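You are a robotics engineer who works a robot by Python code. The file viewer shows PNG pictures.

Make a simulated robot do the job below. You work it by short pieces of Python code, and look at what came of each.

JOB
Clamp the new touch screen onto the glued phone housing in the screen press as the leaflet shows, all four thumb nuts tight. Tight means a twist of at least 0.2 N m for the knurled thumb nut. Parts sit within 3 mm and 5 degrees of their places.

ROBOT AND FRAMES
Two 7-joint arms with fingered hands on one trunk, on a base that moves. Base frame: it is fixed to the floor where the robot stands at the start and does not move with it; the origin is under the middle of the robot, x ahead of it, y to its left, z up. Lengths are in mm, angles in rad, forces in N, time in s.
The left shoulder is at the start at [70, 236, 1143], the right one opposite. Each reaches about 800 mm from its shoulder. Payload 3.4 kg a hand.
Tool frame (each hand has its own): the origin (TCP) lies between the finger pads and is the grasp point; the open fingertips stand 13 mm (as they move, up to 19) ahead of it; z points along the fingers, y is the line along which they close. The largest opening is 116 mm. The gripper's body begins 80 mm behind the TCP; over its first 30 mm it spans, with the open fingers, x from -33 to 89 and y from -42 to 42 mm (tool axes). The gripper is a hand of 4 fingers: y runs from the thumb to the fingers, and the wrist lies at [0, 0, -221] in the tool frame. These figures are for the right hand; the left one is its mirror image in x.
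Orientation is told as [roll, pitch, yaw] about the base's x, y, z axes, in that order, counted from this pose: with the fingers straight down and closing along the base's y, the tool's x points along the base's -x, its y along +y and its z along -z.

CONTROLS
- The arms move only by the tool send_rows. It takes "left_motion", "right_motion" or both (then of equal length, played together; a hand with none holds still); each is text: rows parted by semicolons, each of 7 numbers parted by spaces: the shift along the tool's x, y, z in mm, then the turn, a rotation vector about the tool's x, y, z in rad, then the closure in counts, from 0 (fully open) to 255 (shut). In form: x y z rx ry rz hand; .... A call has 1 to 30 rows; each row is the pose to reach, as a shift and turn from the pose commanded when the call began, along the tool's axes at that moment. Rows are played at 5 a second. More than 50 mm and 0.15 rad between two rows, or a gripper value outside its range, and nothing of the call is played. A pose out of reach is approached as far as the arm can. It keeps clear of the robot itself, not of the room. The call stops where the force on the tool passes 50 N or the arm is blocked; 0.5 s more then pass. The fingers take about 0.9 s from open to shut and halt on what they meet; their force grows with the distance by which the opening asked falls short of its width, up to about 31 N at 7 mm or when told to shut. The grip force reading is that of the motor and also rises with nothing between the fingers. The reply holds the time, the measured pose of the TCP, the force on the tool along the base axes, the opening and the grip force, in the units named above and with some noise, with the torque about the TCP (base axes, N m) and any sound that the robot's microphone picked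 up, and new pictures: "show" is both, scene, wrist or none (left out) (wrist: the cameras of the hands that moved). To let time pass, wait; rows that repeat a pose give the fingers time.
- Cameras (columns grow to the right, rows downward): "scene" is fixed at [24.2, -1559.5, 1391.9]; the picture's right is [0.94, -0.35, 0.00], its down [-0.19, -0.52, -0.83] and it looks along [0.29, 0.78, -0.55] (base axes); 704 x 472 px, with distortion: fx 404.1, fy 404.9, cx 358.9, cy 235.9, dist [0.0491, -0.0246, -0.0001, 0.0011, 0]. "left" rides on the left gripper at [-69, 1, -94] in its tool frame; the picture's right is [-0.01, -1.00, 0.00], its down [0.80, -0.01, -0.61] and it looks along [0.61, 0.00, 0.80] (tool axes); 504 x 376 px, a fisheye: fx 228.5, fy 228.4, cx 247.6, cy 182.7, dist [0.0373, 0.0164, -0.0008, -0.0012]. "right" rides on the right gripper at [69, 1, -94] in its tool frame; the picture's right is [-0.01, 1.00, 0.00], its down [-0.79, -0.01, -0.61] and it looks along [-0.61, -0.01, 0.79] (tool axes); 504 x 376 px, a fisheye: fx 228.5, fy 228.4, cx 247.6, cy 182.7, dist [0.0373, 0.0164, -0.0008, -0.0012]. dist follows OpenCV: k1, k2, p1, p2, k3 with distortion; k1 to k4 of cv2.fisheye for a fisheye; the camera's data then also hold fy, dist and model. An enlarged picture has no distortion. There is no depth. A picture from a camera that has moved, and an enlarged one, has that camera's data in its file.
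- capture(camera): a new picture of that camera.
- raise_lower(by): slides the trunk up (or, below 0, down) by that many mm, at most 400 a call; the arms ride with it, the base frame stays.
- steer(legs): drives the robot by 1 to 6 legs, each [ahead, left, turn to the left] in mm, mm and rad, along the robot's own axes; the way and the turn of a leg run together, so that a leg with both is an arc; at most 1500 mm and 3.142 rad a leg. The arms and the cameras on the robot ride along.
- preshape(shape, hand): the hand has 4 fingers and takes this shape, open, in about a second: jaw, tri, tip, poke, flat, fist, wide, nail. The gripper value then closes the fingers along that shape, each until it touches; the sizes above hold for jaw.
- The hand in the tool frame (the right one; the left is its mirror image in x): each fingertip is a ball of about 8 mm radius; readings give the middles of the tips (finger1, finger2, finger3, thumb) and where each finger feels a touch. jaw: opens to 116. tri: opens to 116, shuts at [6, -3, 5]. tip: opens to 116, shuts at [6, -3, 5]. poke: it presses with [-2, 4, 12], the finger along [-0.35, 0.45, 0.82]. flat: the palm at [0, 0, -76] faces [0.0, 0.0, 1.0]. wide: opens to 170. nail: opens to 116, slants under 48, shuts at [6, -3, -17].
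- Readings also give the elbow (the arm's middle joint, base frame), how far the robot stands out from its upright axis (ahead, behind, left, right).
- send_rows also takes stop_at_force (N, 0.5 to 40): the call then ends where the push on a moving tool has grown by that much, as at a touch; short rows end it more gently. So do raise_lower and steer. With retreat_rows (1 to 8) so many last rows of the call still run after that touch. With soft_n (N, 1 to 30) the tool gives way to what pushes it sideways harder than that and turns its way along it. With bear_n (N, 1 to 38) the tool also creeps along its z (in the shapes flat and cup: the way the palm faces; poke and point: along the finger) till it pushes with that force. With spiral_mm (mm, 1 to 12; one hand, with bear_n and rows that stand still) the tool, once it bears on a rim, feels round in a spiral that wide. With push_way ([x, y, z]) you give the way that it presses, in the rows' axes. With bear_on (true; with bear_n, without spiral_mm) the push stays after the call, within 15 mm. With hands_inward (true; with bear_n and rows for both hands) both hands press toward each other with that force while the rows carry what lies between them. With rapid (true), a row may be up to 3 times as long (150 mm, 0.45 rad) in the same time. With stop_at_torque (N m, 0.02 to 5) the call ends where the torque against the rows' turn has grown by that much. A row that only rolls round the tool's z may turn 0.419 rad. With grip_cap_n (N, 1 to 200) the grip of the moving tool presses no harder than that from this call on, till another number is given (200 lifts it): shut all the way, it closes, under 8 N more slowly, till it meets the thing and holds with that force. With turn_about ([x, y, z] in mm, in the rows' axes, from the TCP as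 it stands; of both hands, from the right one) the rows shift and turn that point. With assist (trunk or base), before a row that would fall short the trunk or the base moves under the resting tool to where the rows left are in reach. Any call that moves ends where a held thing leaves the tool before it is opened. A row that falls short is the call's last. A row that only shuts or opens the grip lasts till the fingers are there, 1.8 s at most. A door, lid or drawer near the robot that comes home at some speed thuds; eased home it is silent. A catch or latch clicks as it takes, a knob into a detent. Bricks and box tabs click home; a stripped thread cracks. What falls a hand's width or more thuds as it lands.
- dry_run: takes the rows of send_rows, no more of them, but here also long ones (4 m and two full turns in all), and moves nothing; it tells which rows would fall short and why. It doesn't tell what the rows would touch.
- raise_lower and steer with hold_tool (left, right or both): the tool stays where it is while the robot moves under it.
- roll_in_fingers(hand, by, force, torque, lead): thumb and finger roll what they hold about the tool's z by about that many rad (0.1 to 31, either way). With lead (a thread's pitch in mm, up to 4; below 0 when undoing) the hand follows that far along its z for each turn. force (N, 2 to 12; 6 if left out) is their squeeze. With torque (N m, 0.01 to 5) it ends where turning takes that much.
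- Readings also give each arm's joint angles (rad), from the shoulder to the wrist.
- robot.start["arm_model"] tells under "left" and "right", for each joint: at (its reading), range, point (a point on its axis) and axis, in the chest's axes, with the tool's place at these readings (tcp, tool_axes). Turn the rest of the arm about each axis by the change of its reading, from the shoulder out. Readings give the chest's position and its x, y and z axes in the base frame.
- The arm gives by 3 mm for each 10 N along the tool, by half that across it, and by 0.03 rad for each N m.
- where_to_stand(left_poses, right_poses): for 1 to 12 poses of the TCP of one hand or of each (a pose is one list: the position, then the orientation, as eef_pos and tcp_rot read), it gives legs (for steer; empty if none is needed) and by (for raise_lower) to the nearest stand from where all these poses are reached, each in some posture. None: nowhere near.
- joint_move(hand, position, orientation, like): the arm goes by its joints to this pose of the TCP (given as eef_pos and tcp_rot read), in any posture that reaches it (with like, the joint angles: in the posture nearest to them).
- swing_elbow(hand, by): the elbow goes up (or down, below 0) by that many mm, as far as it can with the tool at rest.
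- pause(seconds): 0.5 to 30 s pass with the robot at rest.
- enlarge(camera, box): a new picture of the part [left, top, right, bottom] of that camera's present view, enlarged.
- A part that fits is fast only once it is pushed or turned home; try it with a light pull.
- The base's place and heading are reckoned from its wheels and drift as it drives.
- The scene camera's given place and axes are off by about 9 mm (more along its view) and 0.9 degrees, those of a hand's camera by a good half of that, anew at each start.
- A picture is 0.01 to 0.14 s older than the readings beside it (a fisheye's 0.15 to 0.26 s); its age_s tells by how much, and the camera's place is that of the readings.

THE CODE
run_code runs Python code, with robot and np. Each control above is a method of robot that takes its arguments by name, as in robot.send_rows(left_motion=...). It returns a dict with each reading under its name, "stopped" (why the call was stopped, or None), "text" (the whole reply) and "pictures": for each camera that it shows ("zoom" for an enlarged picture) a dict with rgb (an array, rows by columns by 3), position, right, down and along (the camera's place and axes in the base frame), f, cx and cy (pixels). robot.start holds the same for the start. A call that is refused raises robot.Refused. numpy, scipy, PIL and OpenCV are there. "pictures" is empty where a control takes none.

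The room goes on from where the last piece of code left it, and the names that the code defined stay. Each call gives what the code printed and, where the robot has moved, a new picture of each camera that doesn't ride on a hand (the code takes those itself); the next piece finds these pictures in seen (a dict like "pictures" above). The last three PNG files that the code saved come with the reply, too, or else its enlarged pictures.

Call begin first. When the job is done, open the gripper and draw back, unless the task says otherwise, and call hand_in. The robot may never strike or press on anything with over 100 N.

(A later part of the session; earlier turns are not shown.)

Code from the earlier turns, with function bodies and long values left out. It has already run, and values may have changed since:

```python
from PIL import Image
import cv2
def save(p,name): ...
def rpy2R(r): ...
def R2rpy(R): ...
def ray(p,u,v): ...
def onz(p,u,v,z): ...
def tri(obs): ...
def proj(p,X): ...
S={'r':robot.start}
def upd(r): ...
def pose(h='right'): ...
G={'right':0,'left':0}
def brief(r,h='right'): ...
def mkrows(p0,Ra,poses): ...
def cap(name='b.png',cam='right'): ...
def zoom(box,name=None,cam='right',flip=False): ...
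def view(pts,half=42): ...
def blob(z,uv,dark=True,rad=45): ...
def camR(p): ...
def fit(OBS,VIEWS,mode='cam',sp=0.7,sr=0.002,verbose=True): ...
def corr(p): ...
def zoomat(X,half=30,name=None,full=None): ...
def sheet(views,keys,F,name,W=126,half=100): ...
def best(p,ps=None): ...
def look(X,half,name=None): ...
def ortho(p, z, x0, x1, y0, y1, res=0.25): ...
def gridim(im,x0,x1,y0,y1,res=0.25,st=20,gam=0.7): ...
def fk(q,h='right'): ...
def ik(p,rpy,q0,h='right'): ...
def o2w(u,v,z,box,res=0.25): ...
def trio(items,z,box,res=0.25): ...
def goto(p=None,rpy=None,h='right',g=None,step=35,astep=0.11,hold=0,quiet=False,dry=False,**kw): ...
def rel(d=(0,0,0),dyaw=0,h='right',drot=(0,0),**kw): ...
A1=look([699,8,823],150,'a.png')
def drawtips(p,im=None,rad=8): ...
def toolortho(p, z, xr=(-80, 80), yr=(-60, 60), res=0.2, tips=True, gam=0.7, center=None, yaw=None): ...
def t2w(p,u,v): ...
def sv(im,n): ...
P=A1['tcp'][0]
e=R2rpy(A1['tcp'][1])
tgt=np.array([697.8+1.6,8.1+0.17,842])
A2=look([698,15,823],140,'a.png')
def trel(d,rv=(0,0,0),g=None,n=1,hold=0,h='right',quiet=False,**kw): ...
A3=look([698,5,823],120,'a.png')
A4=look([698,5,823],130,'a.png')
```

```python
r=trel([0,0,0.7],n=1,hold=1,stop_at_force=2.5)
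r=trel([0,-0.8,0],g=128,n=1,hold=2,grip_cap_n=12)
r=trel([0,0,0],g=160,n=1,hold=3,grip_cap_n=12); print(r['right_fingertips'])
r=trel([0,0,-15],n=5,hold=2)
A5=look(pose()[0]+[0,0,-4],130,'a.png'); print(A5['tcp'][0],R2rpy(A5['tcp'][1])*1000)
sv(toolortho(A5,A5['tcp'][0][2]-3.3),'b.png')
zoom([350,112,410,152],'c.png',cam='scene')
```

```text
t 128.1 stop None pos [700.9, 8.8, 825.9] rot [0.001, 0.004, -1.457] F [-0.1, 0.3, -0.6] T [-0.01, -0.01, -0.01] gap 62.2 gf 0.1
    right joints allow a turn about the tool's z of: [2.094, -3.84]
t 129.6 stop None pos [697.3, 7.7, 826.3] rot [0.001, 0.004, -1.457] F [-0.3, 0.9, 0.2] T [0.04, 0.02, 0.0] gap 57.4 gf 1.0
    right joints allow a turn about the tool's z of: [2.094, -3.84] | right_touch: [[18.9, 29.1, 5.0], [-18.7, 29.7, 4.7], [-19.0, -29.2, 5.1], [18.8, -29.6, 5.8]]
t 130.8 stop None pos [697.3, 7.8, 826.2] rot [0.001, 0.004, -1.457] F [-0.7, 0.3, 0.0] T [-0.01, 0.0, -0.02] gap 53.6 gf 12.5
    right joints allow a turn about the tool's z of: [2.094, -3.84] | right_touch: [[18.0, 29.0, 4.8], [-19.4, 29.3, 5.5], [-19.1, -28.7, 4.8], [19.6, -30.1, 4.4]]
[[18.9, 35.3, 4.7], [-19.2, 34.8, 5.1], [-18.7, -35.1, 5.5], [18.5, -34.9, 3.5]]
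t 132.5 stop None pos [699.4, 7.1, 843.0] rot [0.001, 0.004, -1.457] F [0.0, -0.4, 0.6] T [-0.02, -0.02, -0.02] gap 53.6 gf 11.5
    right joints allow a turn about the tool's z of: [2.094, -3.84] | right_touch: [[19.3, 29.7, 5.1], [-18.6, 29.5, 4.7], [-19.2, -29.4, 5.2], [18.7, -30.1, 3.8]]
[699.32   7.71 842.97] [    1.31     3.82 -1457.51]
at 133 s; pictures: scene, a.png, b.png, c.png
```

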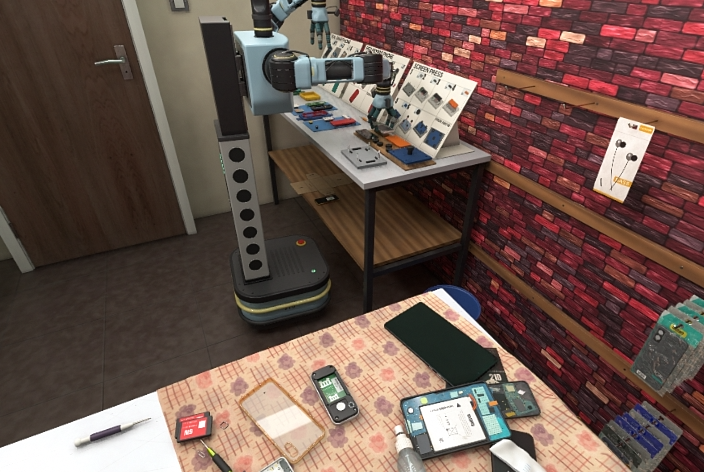

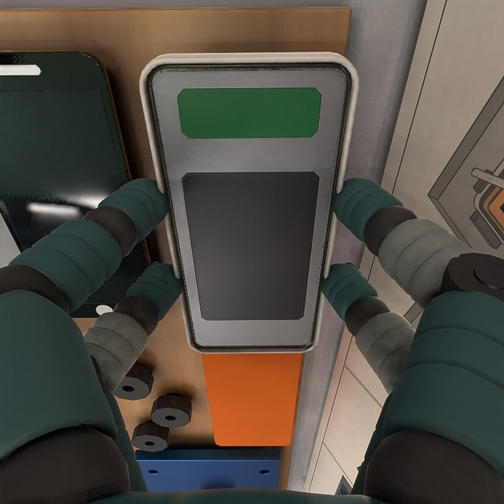

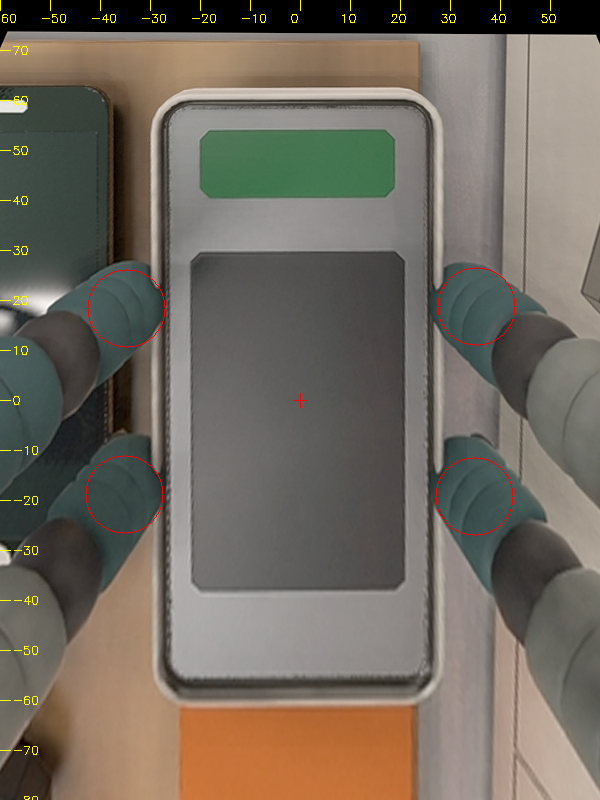

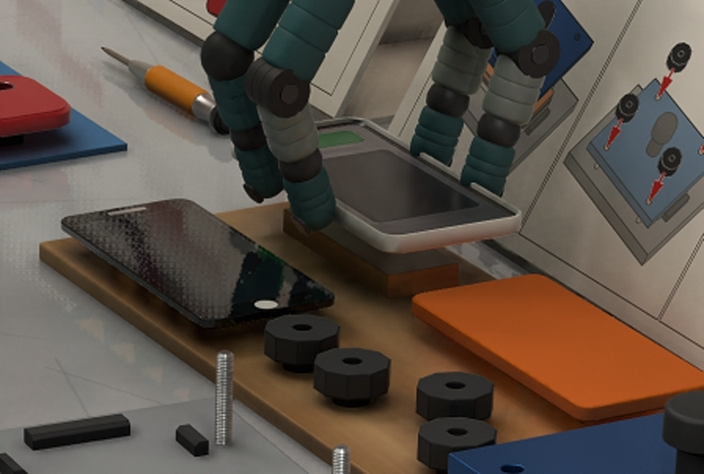

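```python
goto([699,7,885],None)
goto([533.4+0.7,-206.2-0.8,885],[0,0,-1.522],step=25)
goto([533.4+0.7,-206.2-0.8,850],[0,0,-1.522],step=10,hold=2)
A6=look(pose()[0]+[0,5,-10],150,'a.png'); print(A6['tcp'][0],R2rpy(A6['tcp'][1])*1000)
sv(toolortho(A6,A6['tcp'][0][2]-3.7,xr=(-90,90),yr=(-65,65)),'b.png');sv(toolortho(A6,817,xr=(-90,90),yr=(-65,65)),'c.png')
```

```text
t 134.0 stop None pos [697.8, 9.2, 884.5] rot [0.001, 0.004, -1.457] F [-0.4, 0.2, 0.2] T [0.01, 0.01, 0.03] gap 53.6 gf 12.0
    right joints allow a turn about the tool's z of: [2.094, -3.84] | right_touch: [[18.6, 28.8, 4.8], [-19.4, 29.5, 5.2], [-19.5, -29.5, 5.9], [19.3, -30.4, 4.1]]
t 136.8 stop None pos [532.5, -207.5, 885.2] rot [-0.004, -0.003, -1.527] F [0.5, -0.1, -0.7] T [0.0, -0.01, 0.02] gap 53.7 gf 12.0
    right joints allow a turn about the tool's z of: [1.745, -4.014] | right_touch: [[18.7, 28.8, 4.9], [-19.1, 30.8, 5.4], [-19.1, -29.6, 4.9], [19.3, -30.6, 4.0]]
t 138.1 stop None pos [534.9, -207.3, 849.1] rot [0.002, -0.001, -1.52] F [0.1, 0.7, -0.9] T [0.0, -0.02, 0.0] gap 53.7 gf 12.0
    right joints allow a turn about the tool's z of: [1.745, -4.014] | right_touch: [[18.4, 28.0, 5.3], [-19.0, 30.3, 5.2], [-18.6, -29.0, 4.9], [19.5, -30.0, 4.3]]
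[ 535.29 -207.48  848.92] [    1.94    -2.67 -1518.93]
at 139 s; pictures: scene, a.png, b.png, c.png
```

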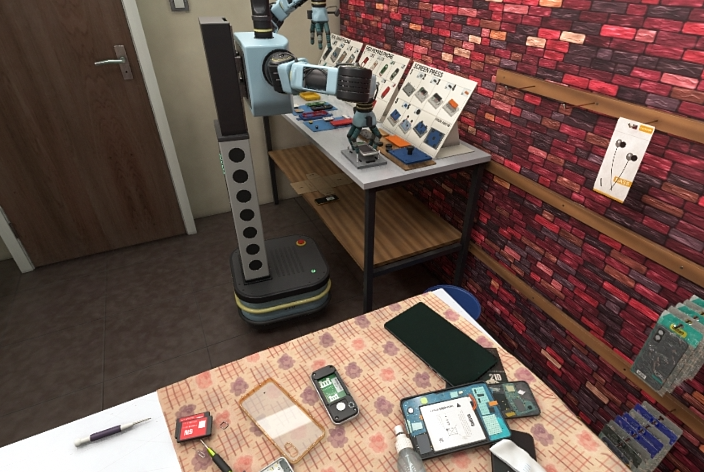

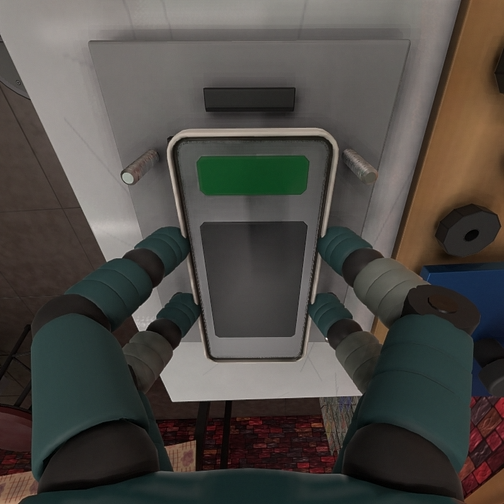

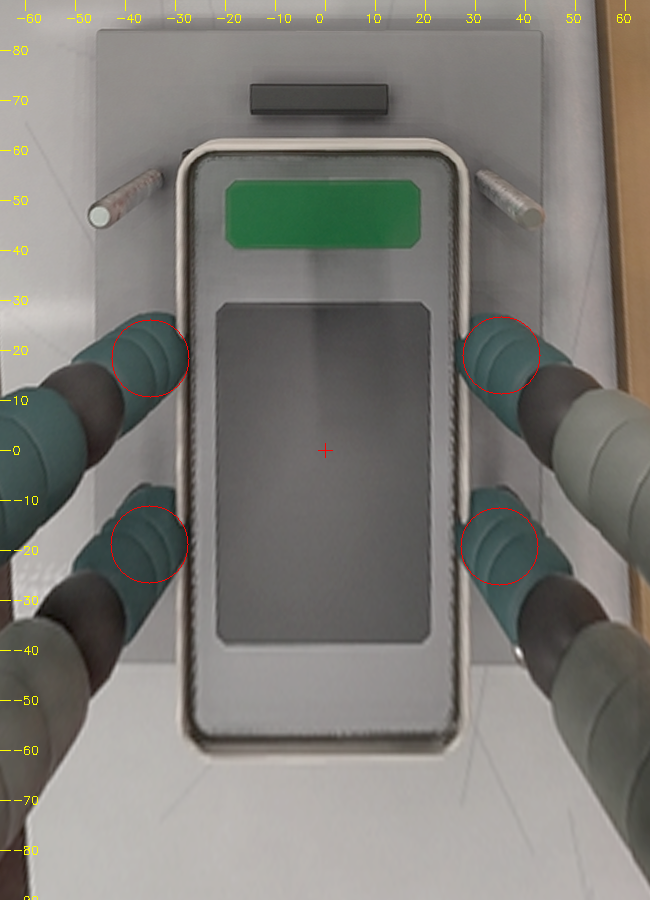

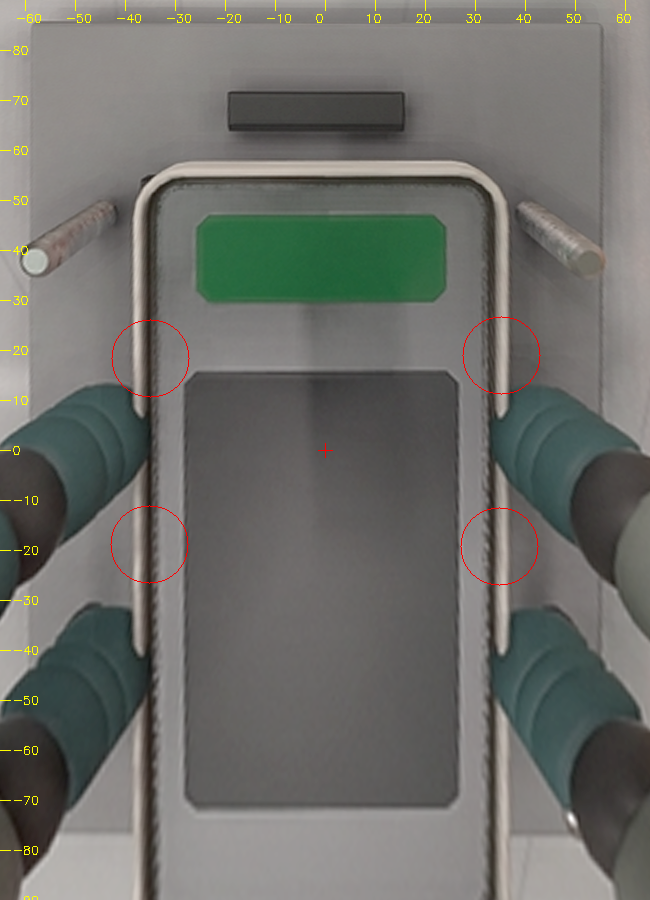

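```python
trel([1.0,-1.35,13],n=5,hold=2,stop_at_force=3)
A7=look(pose()[0]+[0,10,-10],150,'a.png'); print(A7['tcp'][0],R2rpy(A7['tcp'][1])*1000)
sv(toolortho(A7,A7['tcp'][0][2]-3.7,xr=(-90,90),yr=(-65,65)),'b.png');sv(toolortho(A7,816,xr=(-90,90),yr=(-65,65)),'c.png')
```

```text
t 140.1 stop None pos [534.3, -206.6, 837.8] rot [0.002, -0.001, -1.52] F [0.4, 0.3, -1.0] T [0.02, 0.0, -0.02] gap 53.7 gf 11.8
    right joints allow a turn about the tool's z of: [1.745, -4.189] | right_touch: [[18.5, 29.2, 5.1], [-19.2, 30.1, 4.7], [-18.9, -29.6, 5.1], [19.2, -30.3, 3.6]]
[ 534.65 -206.95  837.73] [    1.89    -2.45 -1519.47]
at 141 s; pictures: scene, a.png, b.png, c.png
```

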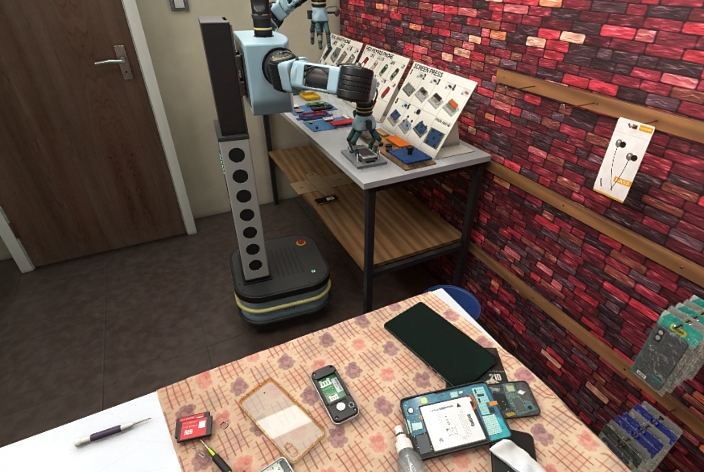

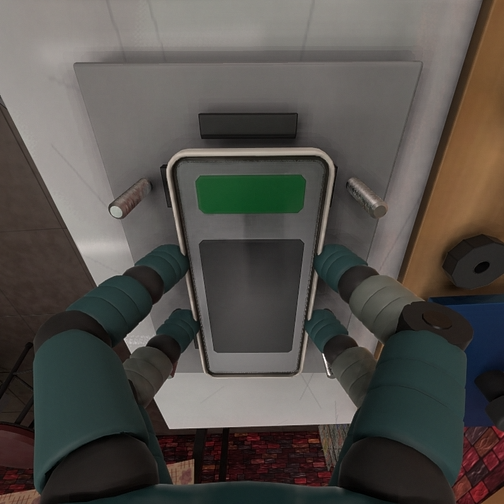

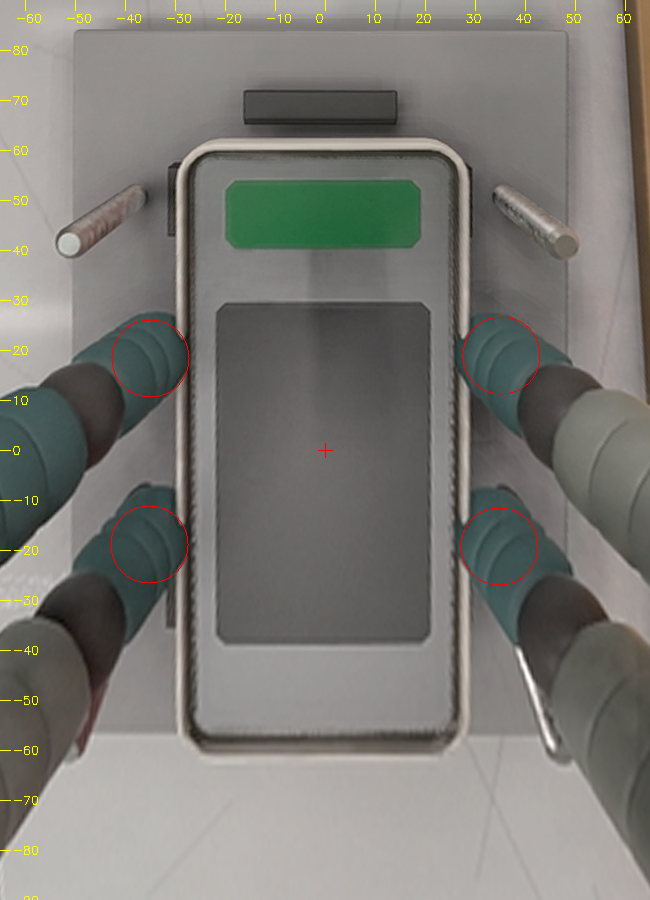

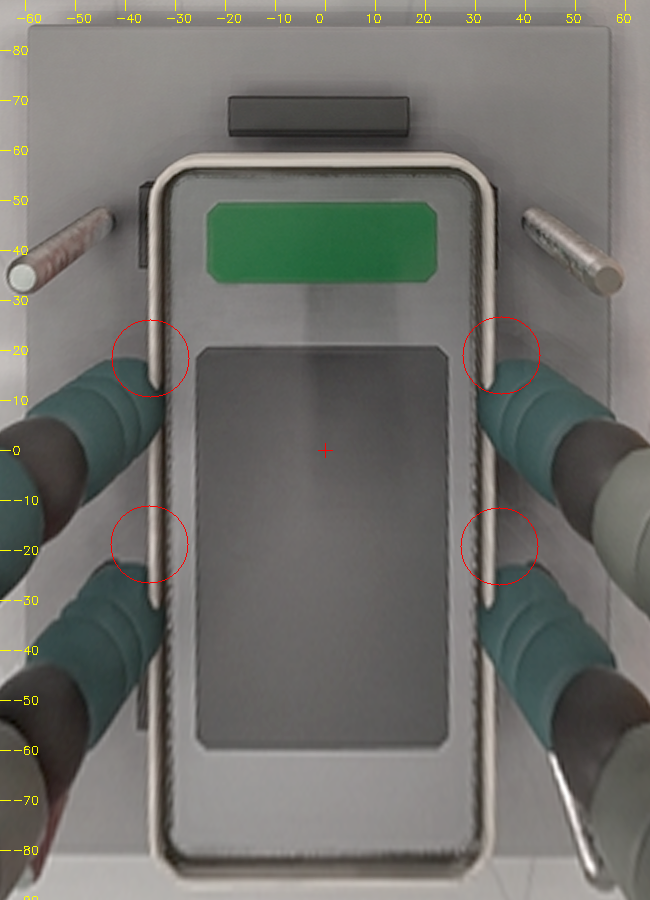

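```python
trel([0.7,-0.7,2],n=2,hold=1,stop_at_force=3)
trel([0,0,10],n=12,hold=0,stop_at_force=3)
A8=look(pose()[0]+[0,10,-10],150,'a.png'); print(A8['tcp'][0],R2rpy(A8['tcp'][1])*1000)
sv(toolortho(A8,A8['tcp'][0][2]-3.7,xr=(-90,90),yr=(-65,65)),'b.png')
zoom([335,135,395,175],'c.png',cam='scene')
```

```text
t 141.4 stop None pos [535.2, -204.7, 836.4] rot [0.002, -0.001, -1.52] F [0.4, -0.4, -0.5] T [0.01, -0.01, 0.0] gap 53.7 gf 11.4
    right joints allow a turn about the tool's z of: [1.745, -4.189] | right_touch: [[19.3, 27.8, 4.4], [-18.2, 30.7, 5.0], [-18.5, -29.2, 5.3], [19.0, -29.9, 3.7]]
t 144.5 stop stopped in row 12 (right hand): the force on the tool changed by as much as was asked; the commanded pose now lies on the row's line, as far along as the tool got pos [532.9, -206.4, 828.1] rot [0.002, -0.001, -1.518] F [-0.8, 0.6, -1.1] T [0.02, 0.01, -0.02] gap 53.6 gf 12.2
    right joints allow a turn about the tool's z of: [1.745, -4.189] | stopped in row 12 (right hand): the force on the tool changed by as much as was asked; the commanded pose now lies on the row's line, as far along as the tool got | right_touch: [[18.2, 29.8, 4.3], [-19.3, 30.4, 5.5], [-19.6, -28.9, 4.7], [19.1, -29.0, 3.6]]
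[ 533.69 -206.55  828.37] [    2.03    -2.04 -1518.75]
at 145 s; pictures: scene, a.png, b.png, c.png
```

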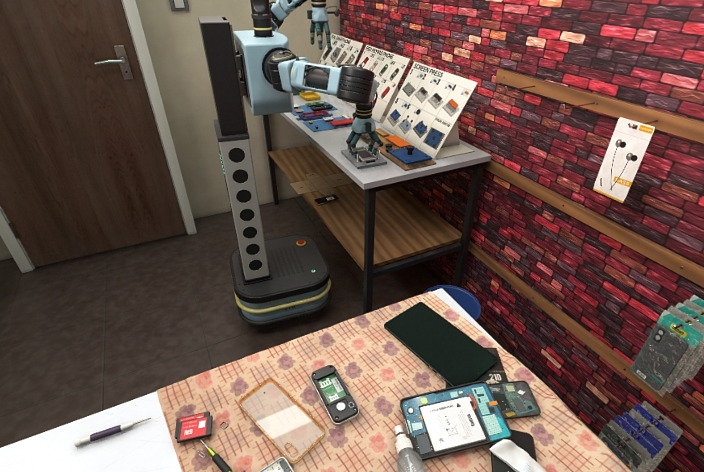

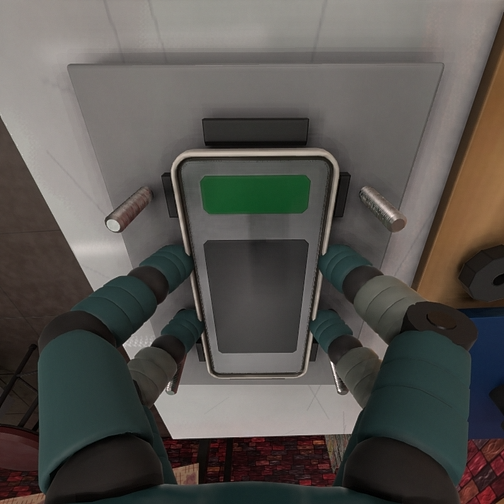

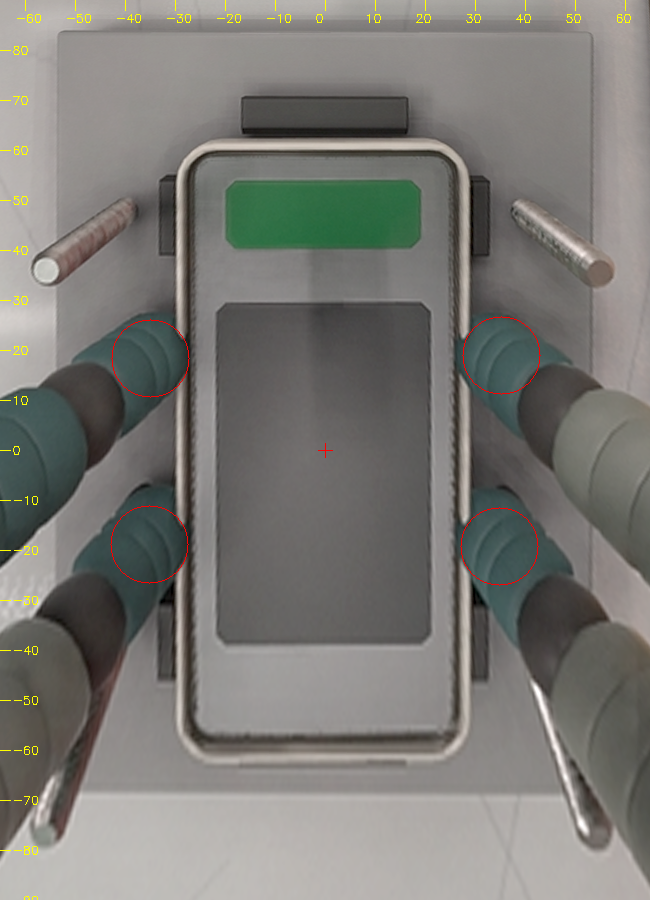

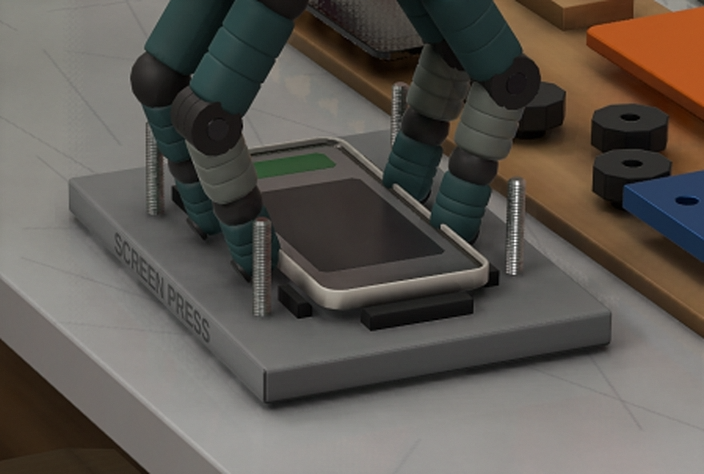

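```python
trel([0,0,-0.3],g=132,n=1,hold=1)
trel([0,0,0],g=108,n=1,hold=2)
trel([0,0,-45],n=6,hold=1)
A9=look([533.4,-200,822],130,'a.png'); print(A9['tcp'][0],R2rpy(A9['tcp'][1])*1000)
sv(toolortho(A9,823,xr=(-90,90),yr=(-65,65),tips=False),'b.png')
zoom([335,135,395,175],'c.png',cam='scene')
```

```text
t 145.6 stop None pos [532.9, -206.5, 828.3] rot [0.002, -0.001, -1.52] F [-1.1, 0.1, -0.4] T [0.0, -0.01, -0.02] gap 57.2 gf 0.0
    right joints allow a turn about the tool's z of: [1.745, -4.189] | right_touch: [[18.5, 29.0, 4.5], [-19.4, 29.8, 5.4], [-18.9, -29.2, 4.3], [18.6, -29.8, 5.6]]
t 146.6 stop None pos [532.8, -206.4, 828.5] rot [0.002, -0.001, -1.52] F [-0.5, -0.2, 0.3] T [-0.02, 0.01, -0.02] gap 67.7 gf 0.0
    right joints allow a turn about the tool's z of: [1.745, -4.189]
t 148.2 stop None pos [531.7, -205.7, 872.7] rot [0.002, -0.001, -1.518] F [0.1, -0.2, 0.6] T [-0.02, -0.02, -0.01] gap 67.7 gf 0.1
    right joints allow a turn about the tool's z of: [1.745, -4.014]
[ 532.5  -205.55  873.15] [    2.19    -2.38 -1520.16]
at 149 s; pictures: scene, a.png, b.png, c.png
```

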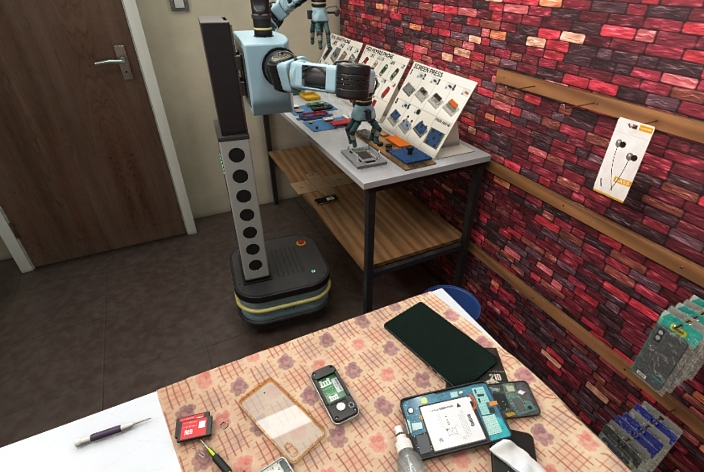

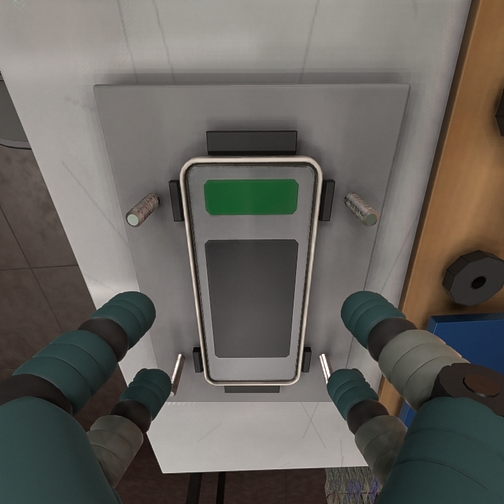

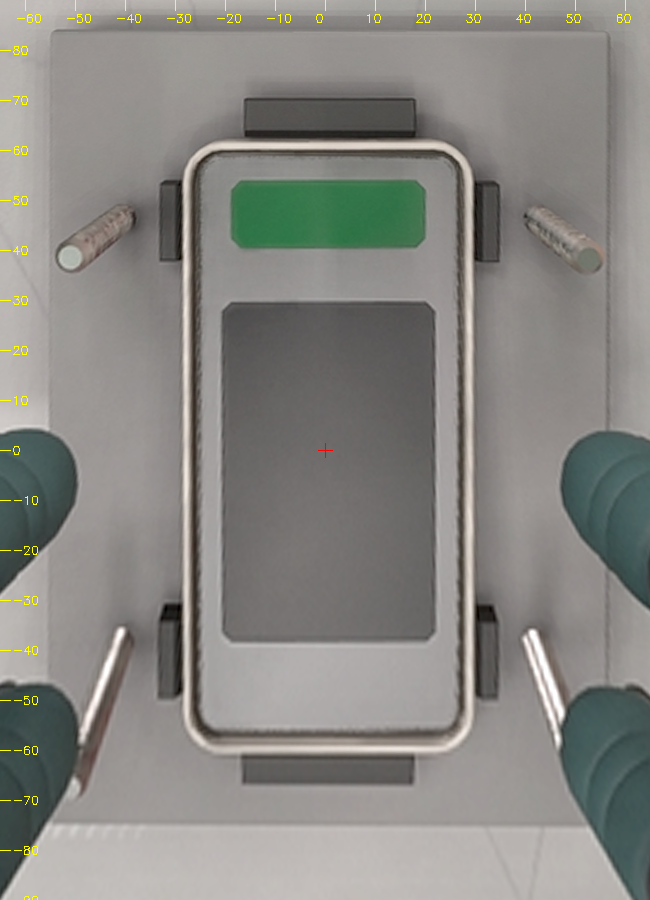

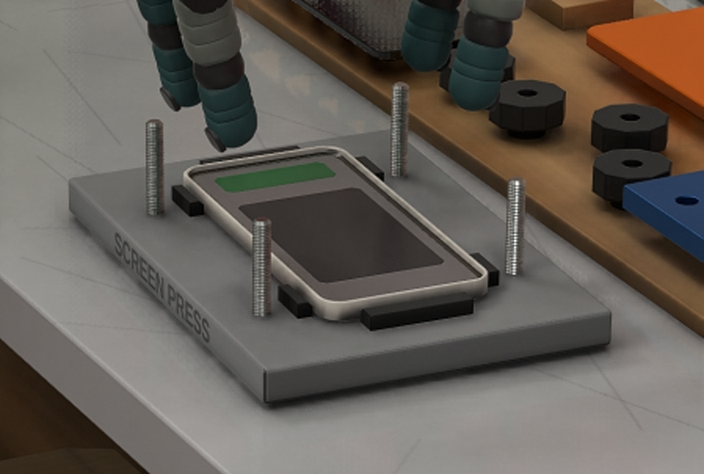

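```python
HS=A9
goto([533,-206,890],None,g=112)
goto([625.6,-0.5,890],[0,0,-1.463],step=30)
goto([625.6,-0.5,842],[0,0,-1.463],step=12,hold=2)
C1=look([625.6,5,819],140,'a.png'); print(C1['tcp'][0],R2rpy(C1['tcp'][1])*1000)
sv(toolortho(C1,819.3,xr=(-70,70),yr=(-50,50),res=0.15),'b.png')
zoom([345,118,395,152],'c.png',cam='scene')
```

```text
t 149.6 stop None pos [532.6, -206.1, 889.9] rot [0.002, -0.001, -1.52] F [-0.2, 0.4, 0.0] T [0.01, 0.02, 0.03] gap 64.0 gf 0.1
    right joints allow a turn about the tool's z of: [1.745, -4.014]
t 151.8 stop None pos [627.8, -0.4, 890.5] rot [-0.002, -0.003, -1.467] F [0.1, -0.7, 0.6] T [0.02, 0.0, -0.03] gap 64.3 gf 0.0
    right joints allow a turn about the tool's z of: [1.745, -4.189]
t 153.2 stop None pos [624.5, 0.2, 842.4] rot [-0.001, -0.003, -1.467] F [0.4, 0.1, 0.1] T [0.0, 0.0, -0.03] gap 64.3 gf 0.1
    right joints allow a turn about the tool's z of: [1.745, -4.189]
[625.61  -0.59 841.83] [   -2.1     -1.42 -1466.53]
at 154 s; pictures: scene, a.png, b.png, c.png
```

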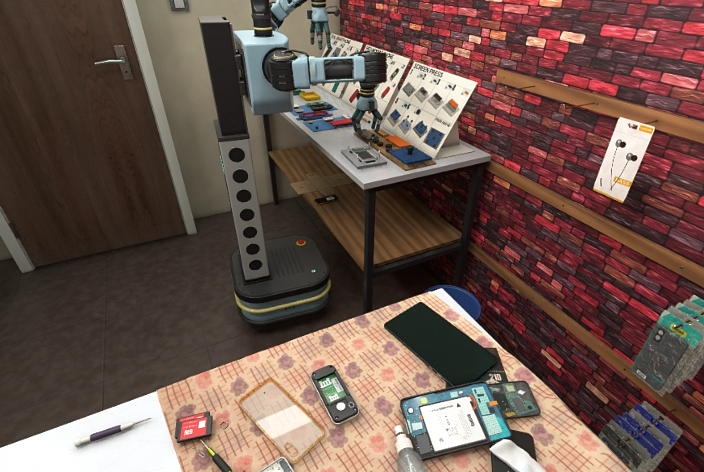

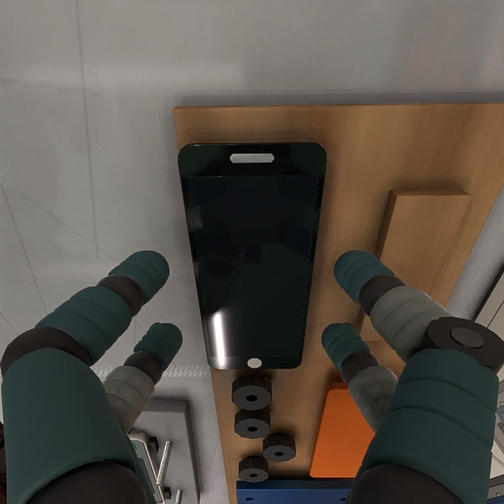

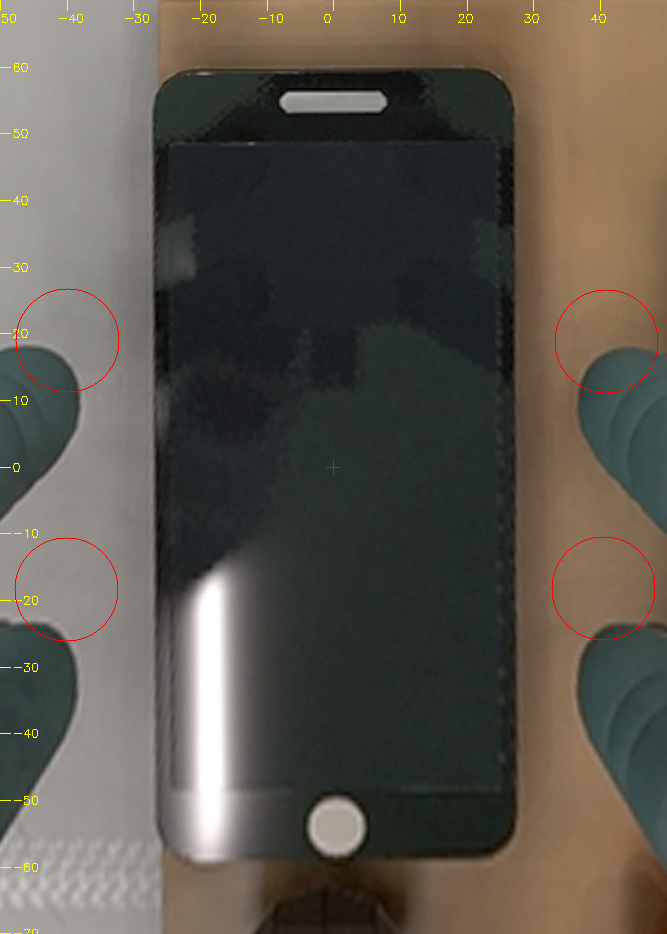

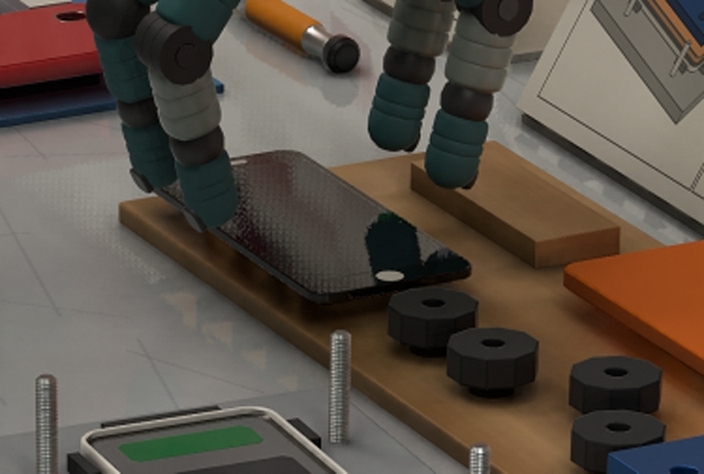

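```python
trel([0.25,0.25,16.4],rv=(0,0,-0.004),n=8,hold=2,stop_at_force=3)
C2=look([625.6,5,819],130); print(C2['tcp'][0],R2rpy(C2['tcp'][1])*1000)
sv(toolortho(C2,C2['tcp'][0][2]-6.2,xr=(-70,70),yr=(-50,50),res=0.15),'a.png')
trel([0,0,0],g=134,n=1,hold=1,grip_cap_n=5)
r=trel([0,0,0],g=160,n=1,hold=4,grip_cap_n=5)
def touches(n=4):
    T=[]
    for i in range(n):
        r=trel([0,0,0],quiet=True); t=r.get('right_touch')
        if t is not None: T.append(np.array(t))
    return T
print(r['right_fingertips'])
C3=look([625.6,5,819],130); print(C3['tcp'][0],R2rpy(C3['tcp'][1])*1000)
sv(toolortho(C3,C3['tcp'][0][2]-6.2,xr=(-70,70),yr=(-50,50),res=0.15),'b.png')
zoom([345,118,395,152],'c.png',cam='scene')
```

```text
t 155.9 stop None pos [624.6, 1.3, 823.6] rot [0.002, 0.004, -1.457] F [-0.6, -0.9, 0.2] T [-0.01, -0.03, -0.02] gap 64.3 gf 0.1
    right joints allow a turn about the tool's z of: [1.745, -4.189]
[625.43   1.08 824.35] [    1.08     5.34 -1457.39]
t 157.5 stop None pos [624.6, 1.4, 823.6] rot [0.0, 0.004, -1.457] F [-0.2, -0.5, -0.6] T [0.01, 0.0, 0.0] gap 55.3 gf 0.1
    right joints allow a turn about the tool's z of: [1.745, -4.189]
t 158.6 stop None pos [624.6, 1.4, 823.6] rot [0.0, 0.008, -1.457] F [0.2, -0.4, 0.0] T [0.01, -0.04, 0.0] gap 51.6 gf 4.9
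    right joints allow a turn about the tool's z of: [1.745, -4.189] | right_touch: [[19.2, 26.4, 5.4], [-19.2, 27.8, 4.4], [-19.1, -27.0, 4.8], [18.6, -28.1, 6.5]]
[[18.9, 32.8, 4.6], [-18.9, 33.7, 4.1], [-18.7, -33.6, 4.3], [19.6, -33.2, 4.3]]
[625.47   1.1  824.33] [    0.12     7.34 -1457.45]
at 159 s; pictures: scene, a.png, b.png, c.png
```

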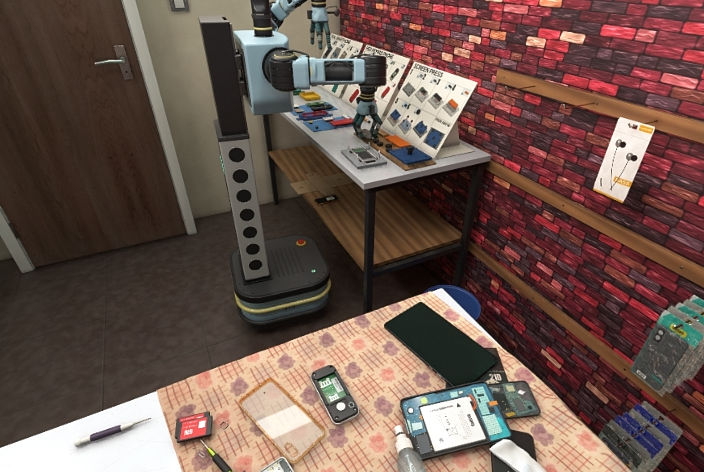

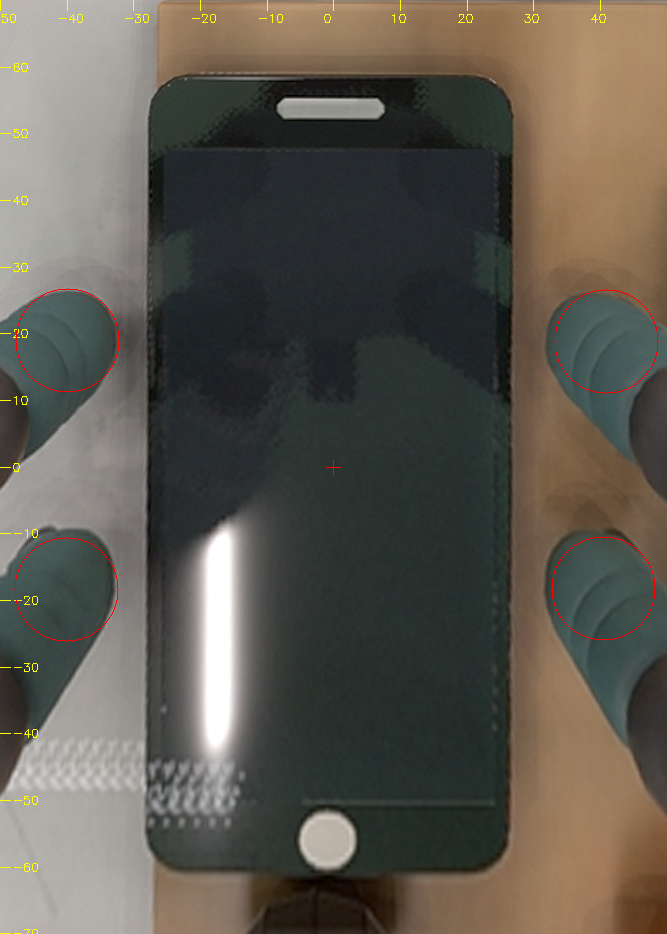

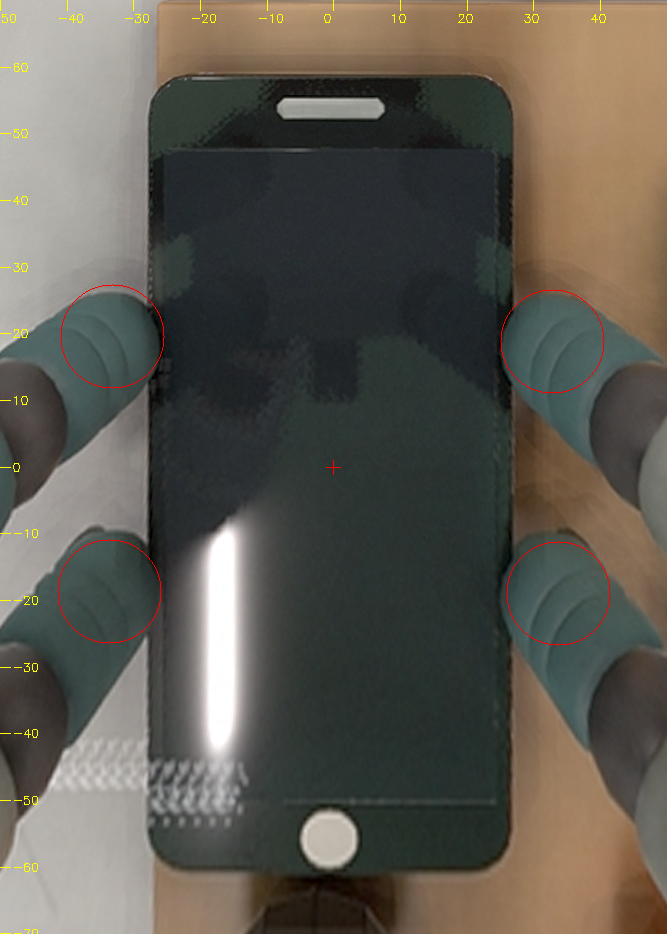

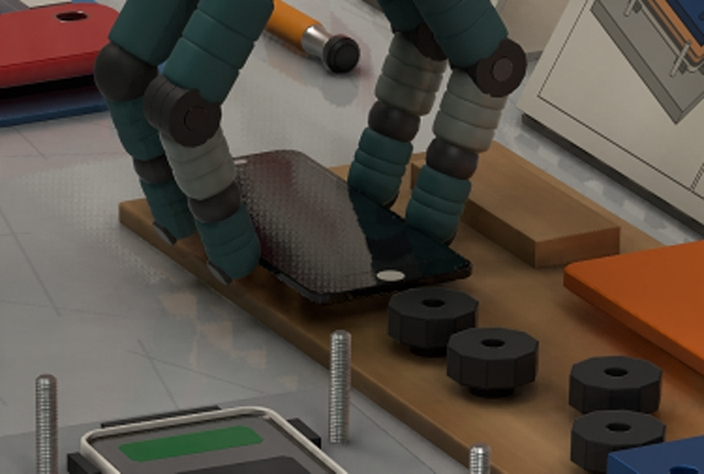

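```python
trel([0,0,-4],n=3,hold=2)
C4=look([625.6,5,822],130)
sv(toolortho(C4,C4['tcp'][0][2]-5.5,xr=(-70,70),yr=(-50,50),res=0.15),'a.png')
upd(robot.pause(seconds=3)); brief(S['r'])
C5=look([625.6,5,822],130)
sv(toolortho(C5,C5['tcp'][0][2]-5.5,xr=(-70,70),yr=(-50,50),res=0.15),'b.png')
zoom([345,118,395,152],'c.png',cam='scene')
```

```text
t 160.2 stop None pos [625.5, 0.1, 828.0] rot [0.001, 0.008, -1.457] F [-0.5, 0.9, -0.2] T [0.01, -0.02, 0.0] gap 51.6 gf 5.1
    right joints allow a turn about the tool's z of: [1.745, -4.189] | right_touch: [[18.9, 26.7, 5.7], [-19.2, 28.3, 4.4], [-19.5, -27.7, 5.3], [19.4, -27.7, 5.9]]
t 163.7 stop None pos [625.5, 0.1, 828.0] rot [0.0, 0.004, -1.458] F [-0.2, -0.9, 0.1] T [0.01, -0.03, -0.01] gap 51.6 gf 5.3
    right_touch: [[18.4, 27.1, 6.6], [-19.0, 28.2, 5.2], [-18.5, -27.1, 5.2], [19.1, -28.9, 6.4]]
at 164 s; pictures: scene, a.png, b.png, c.png
```

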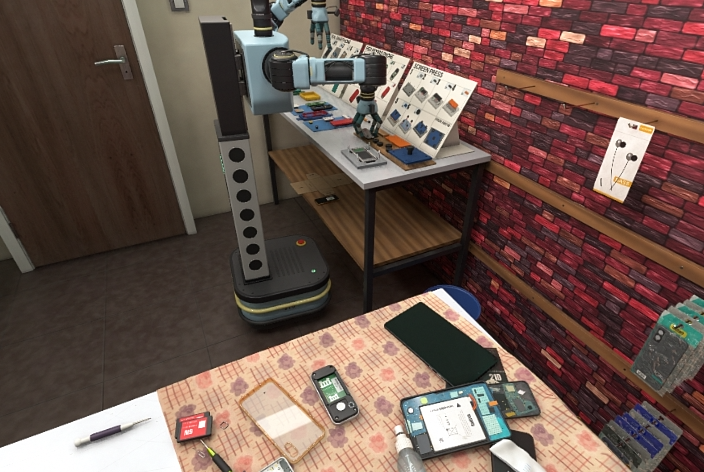

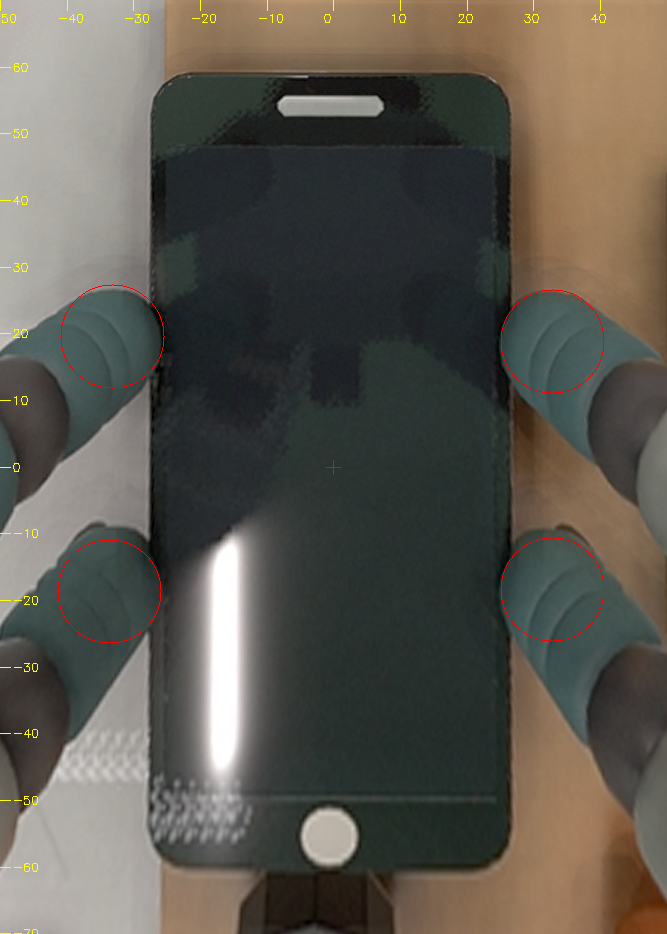

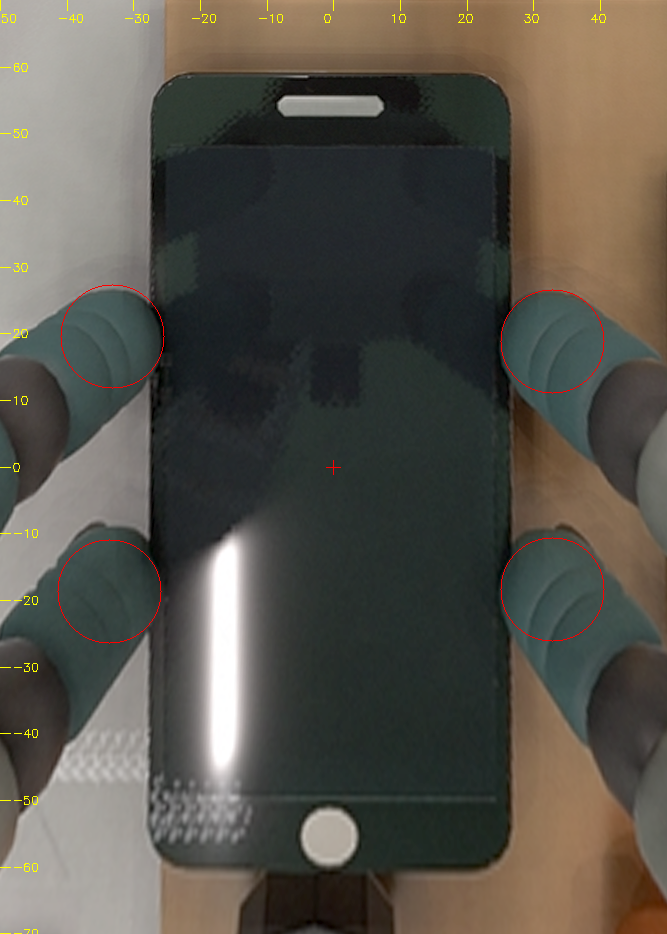

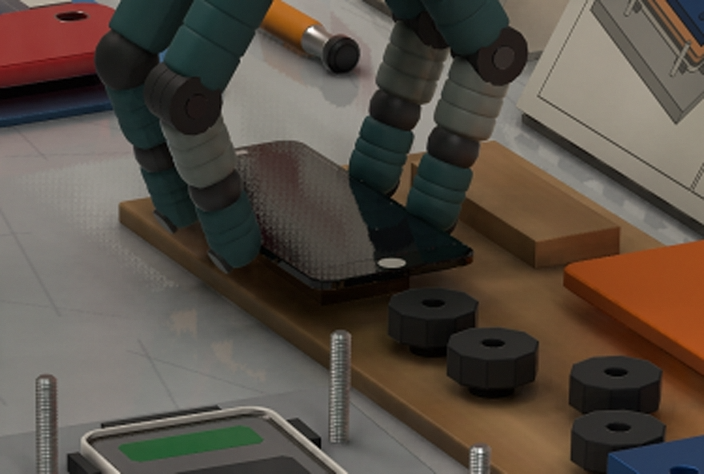

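```python
trel([0,0,-45],n=6)
goto([533.7,-205.0,875],[0,0.002,-1.521],step=20)
goto([533.7,-205.0,844],[0,0.002,-1.521],step=8,hold=2)
C6=look(pose()[0]+[0,10,-10],145,'a.png'); print(C6['tcp'][0],R2rpy(C6['tcp'][1])*1000)
kw=dict(xr=(-90,90),yr=(-62,62),res=0.18)
sv(toolortho(C6,C6['tcp'][0][2]-5.5,**kw),'b.png');sv(toolortho(C6,823,**kw),'c.png')
```

```text
t 165.9 stop None pos [624.2, 1.2, 873.1] rot [0.002, 0.006, -1.457] F [0.8, -0.5, -0.4] T [0.0, 0.0, 0.02] gap 51.3 gf 4.5
    right joints allow a turn about the tool's z of: [1.745, -4.189] | right_touch: [[18.3, 27.1, 5.6], [-19.2, 28.1, 4.9], [-18.5, -26.2, 6.1], [18.5, -28.0, 6.1]]
t 168.9 stop stopped in row 12 (right hand): the held thing left the tool; the commanded pose is now the measured one pos [543.6, -191.0, 874.9] rot [0.004, 0.0, -1.518] F [0.4, -0.1, 0.7] T [-0.05, 0.03, 0.0] gap 42.6 gf 0.0
    right joints allow a turn about the tool's z of: [1.745, -4.189] | stopped in row 12 (right hand): the held thing left the tool; the commanded pose is now the measured one
t 170.4 stop None pos [531.0, -206.2, 845.5] rot [0.006, 0.001, -1.518] F [0.2, -1.0, 0.3] T [0.02, -0.03, 0.03] gap 43.0 gf 0.1
    right joints allow a turn about the tool's z of: [1.745, -4.189]
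[ 532.14 -206.23  845.23] [    4.9      1.31 -1516.98]
at 171 s; pictures: scene, a.png, b.png, c.png
```

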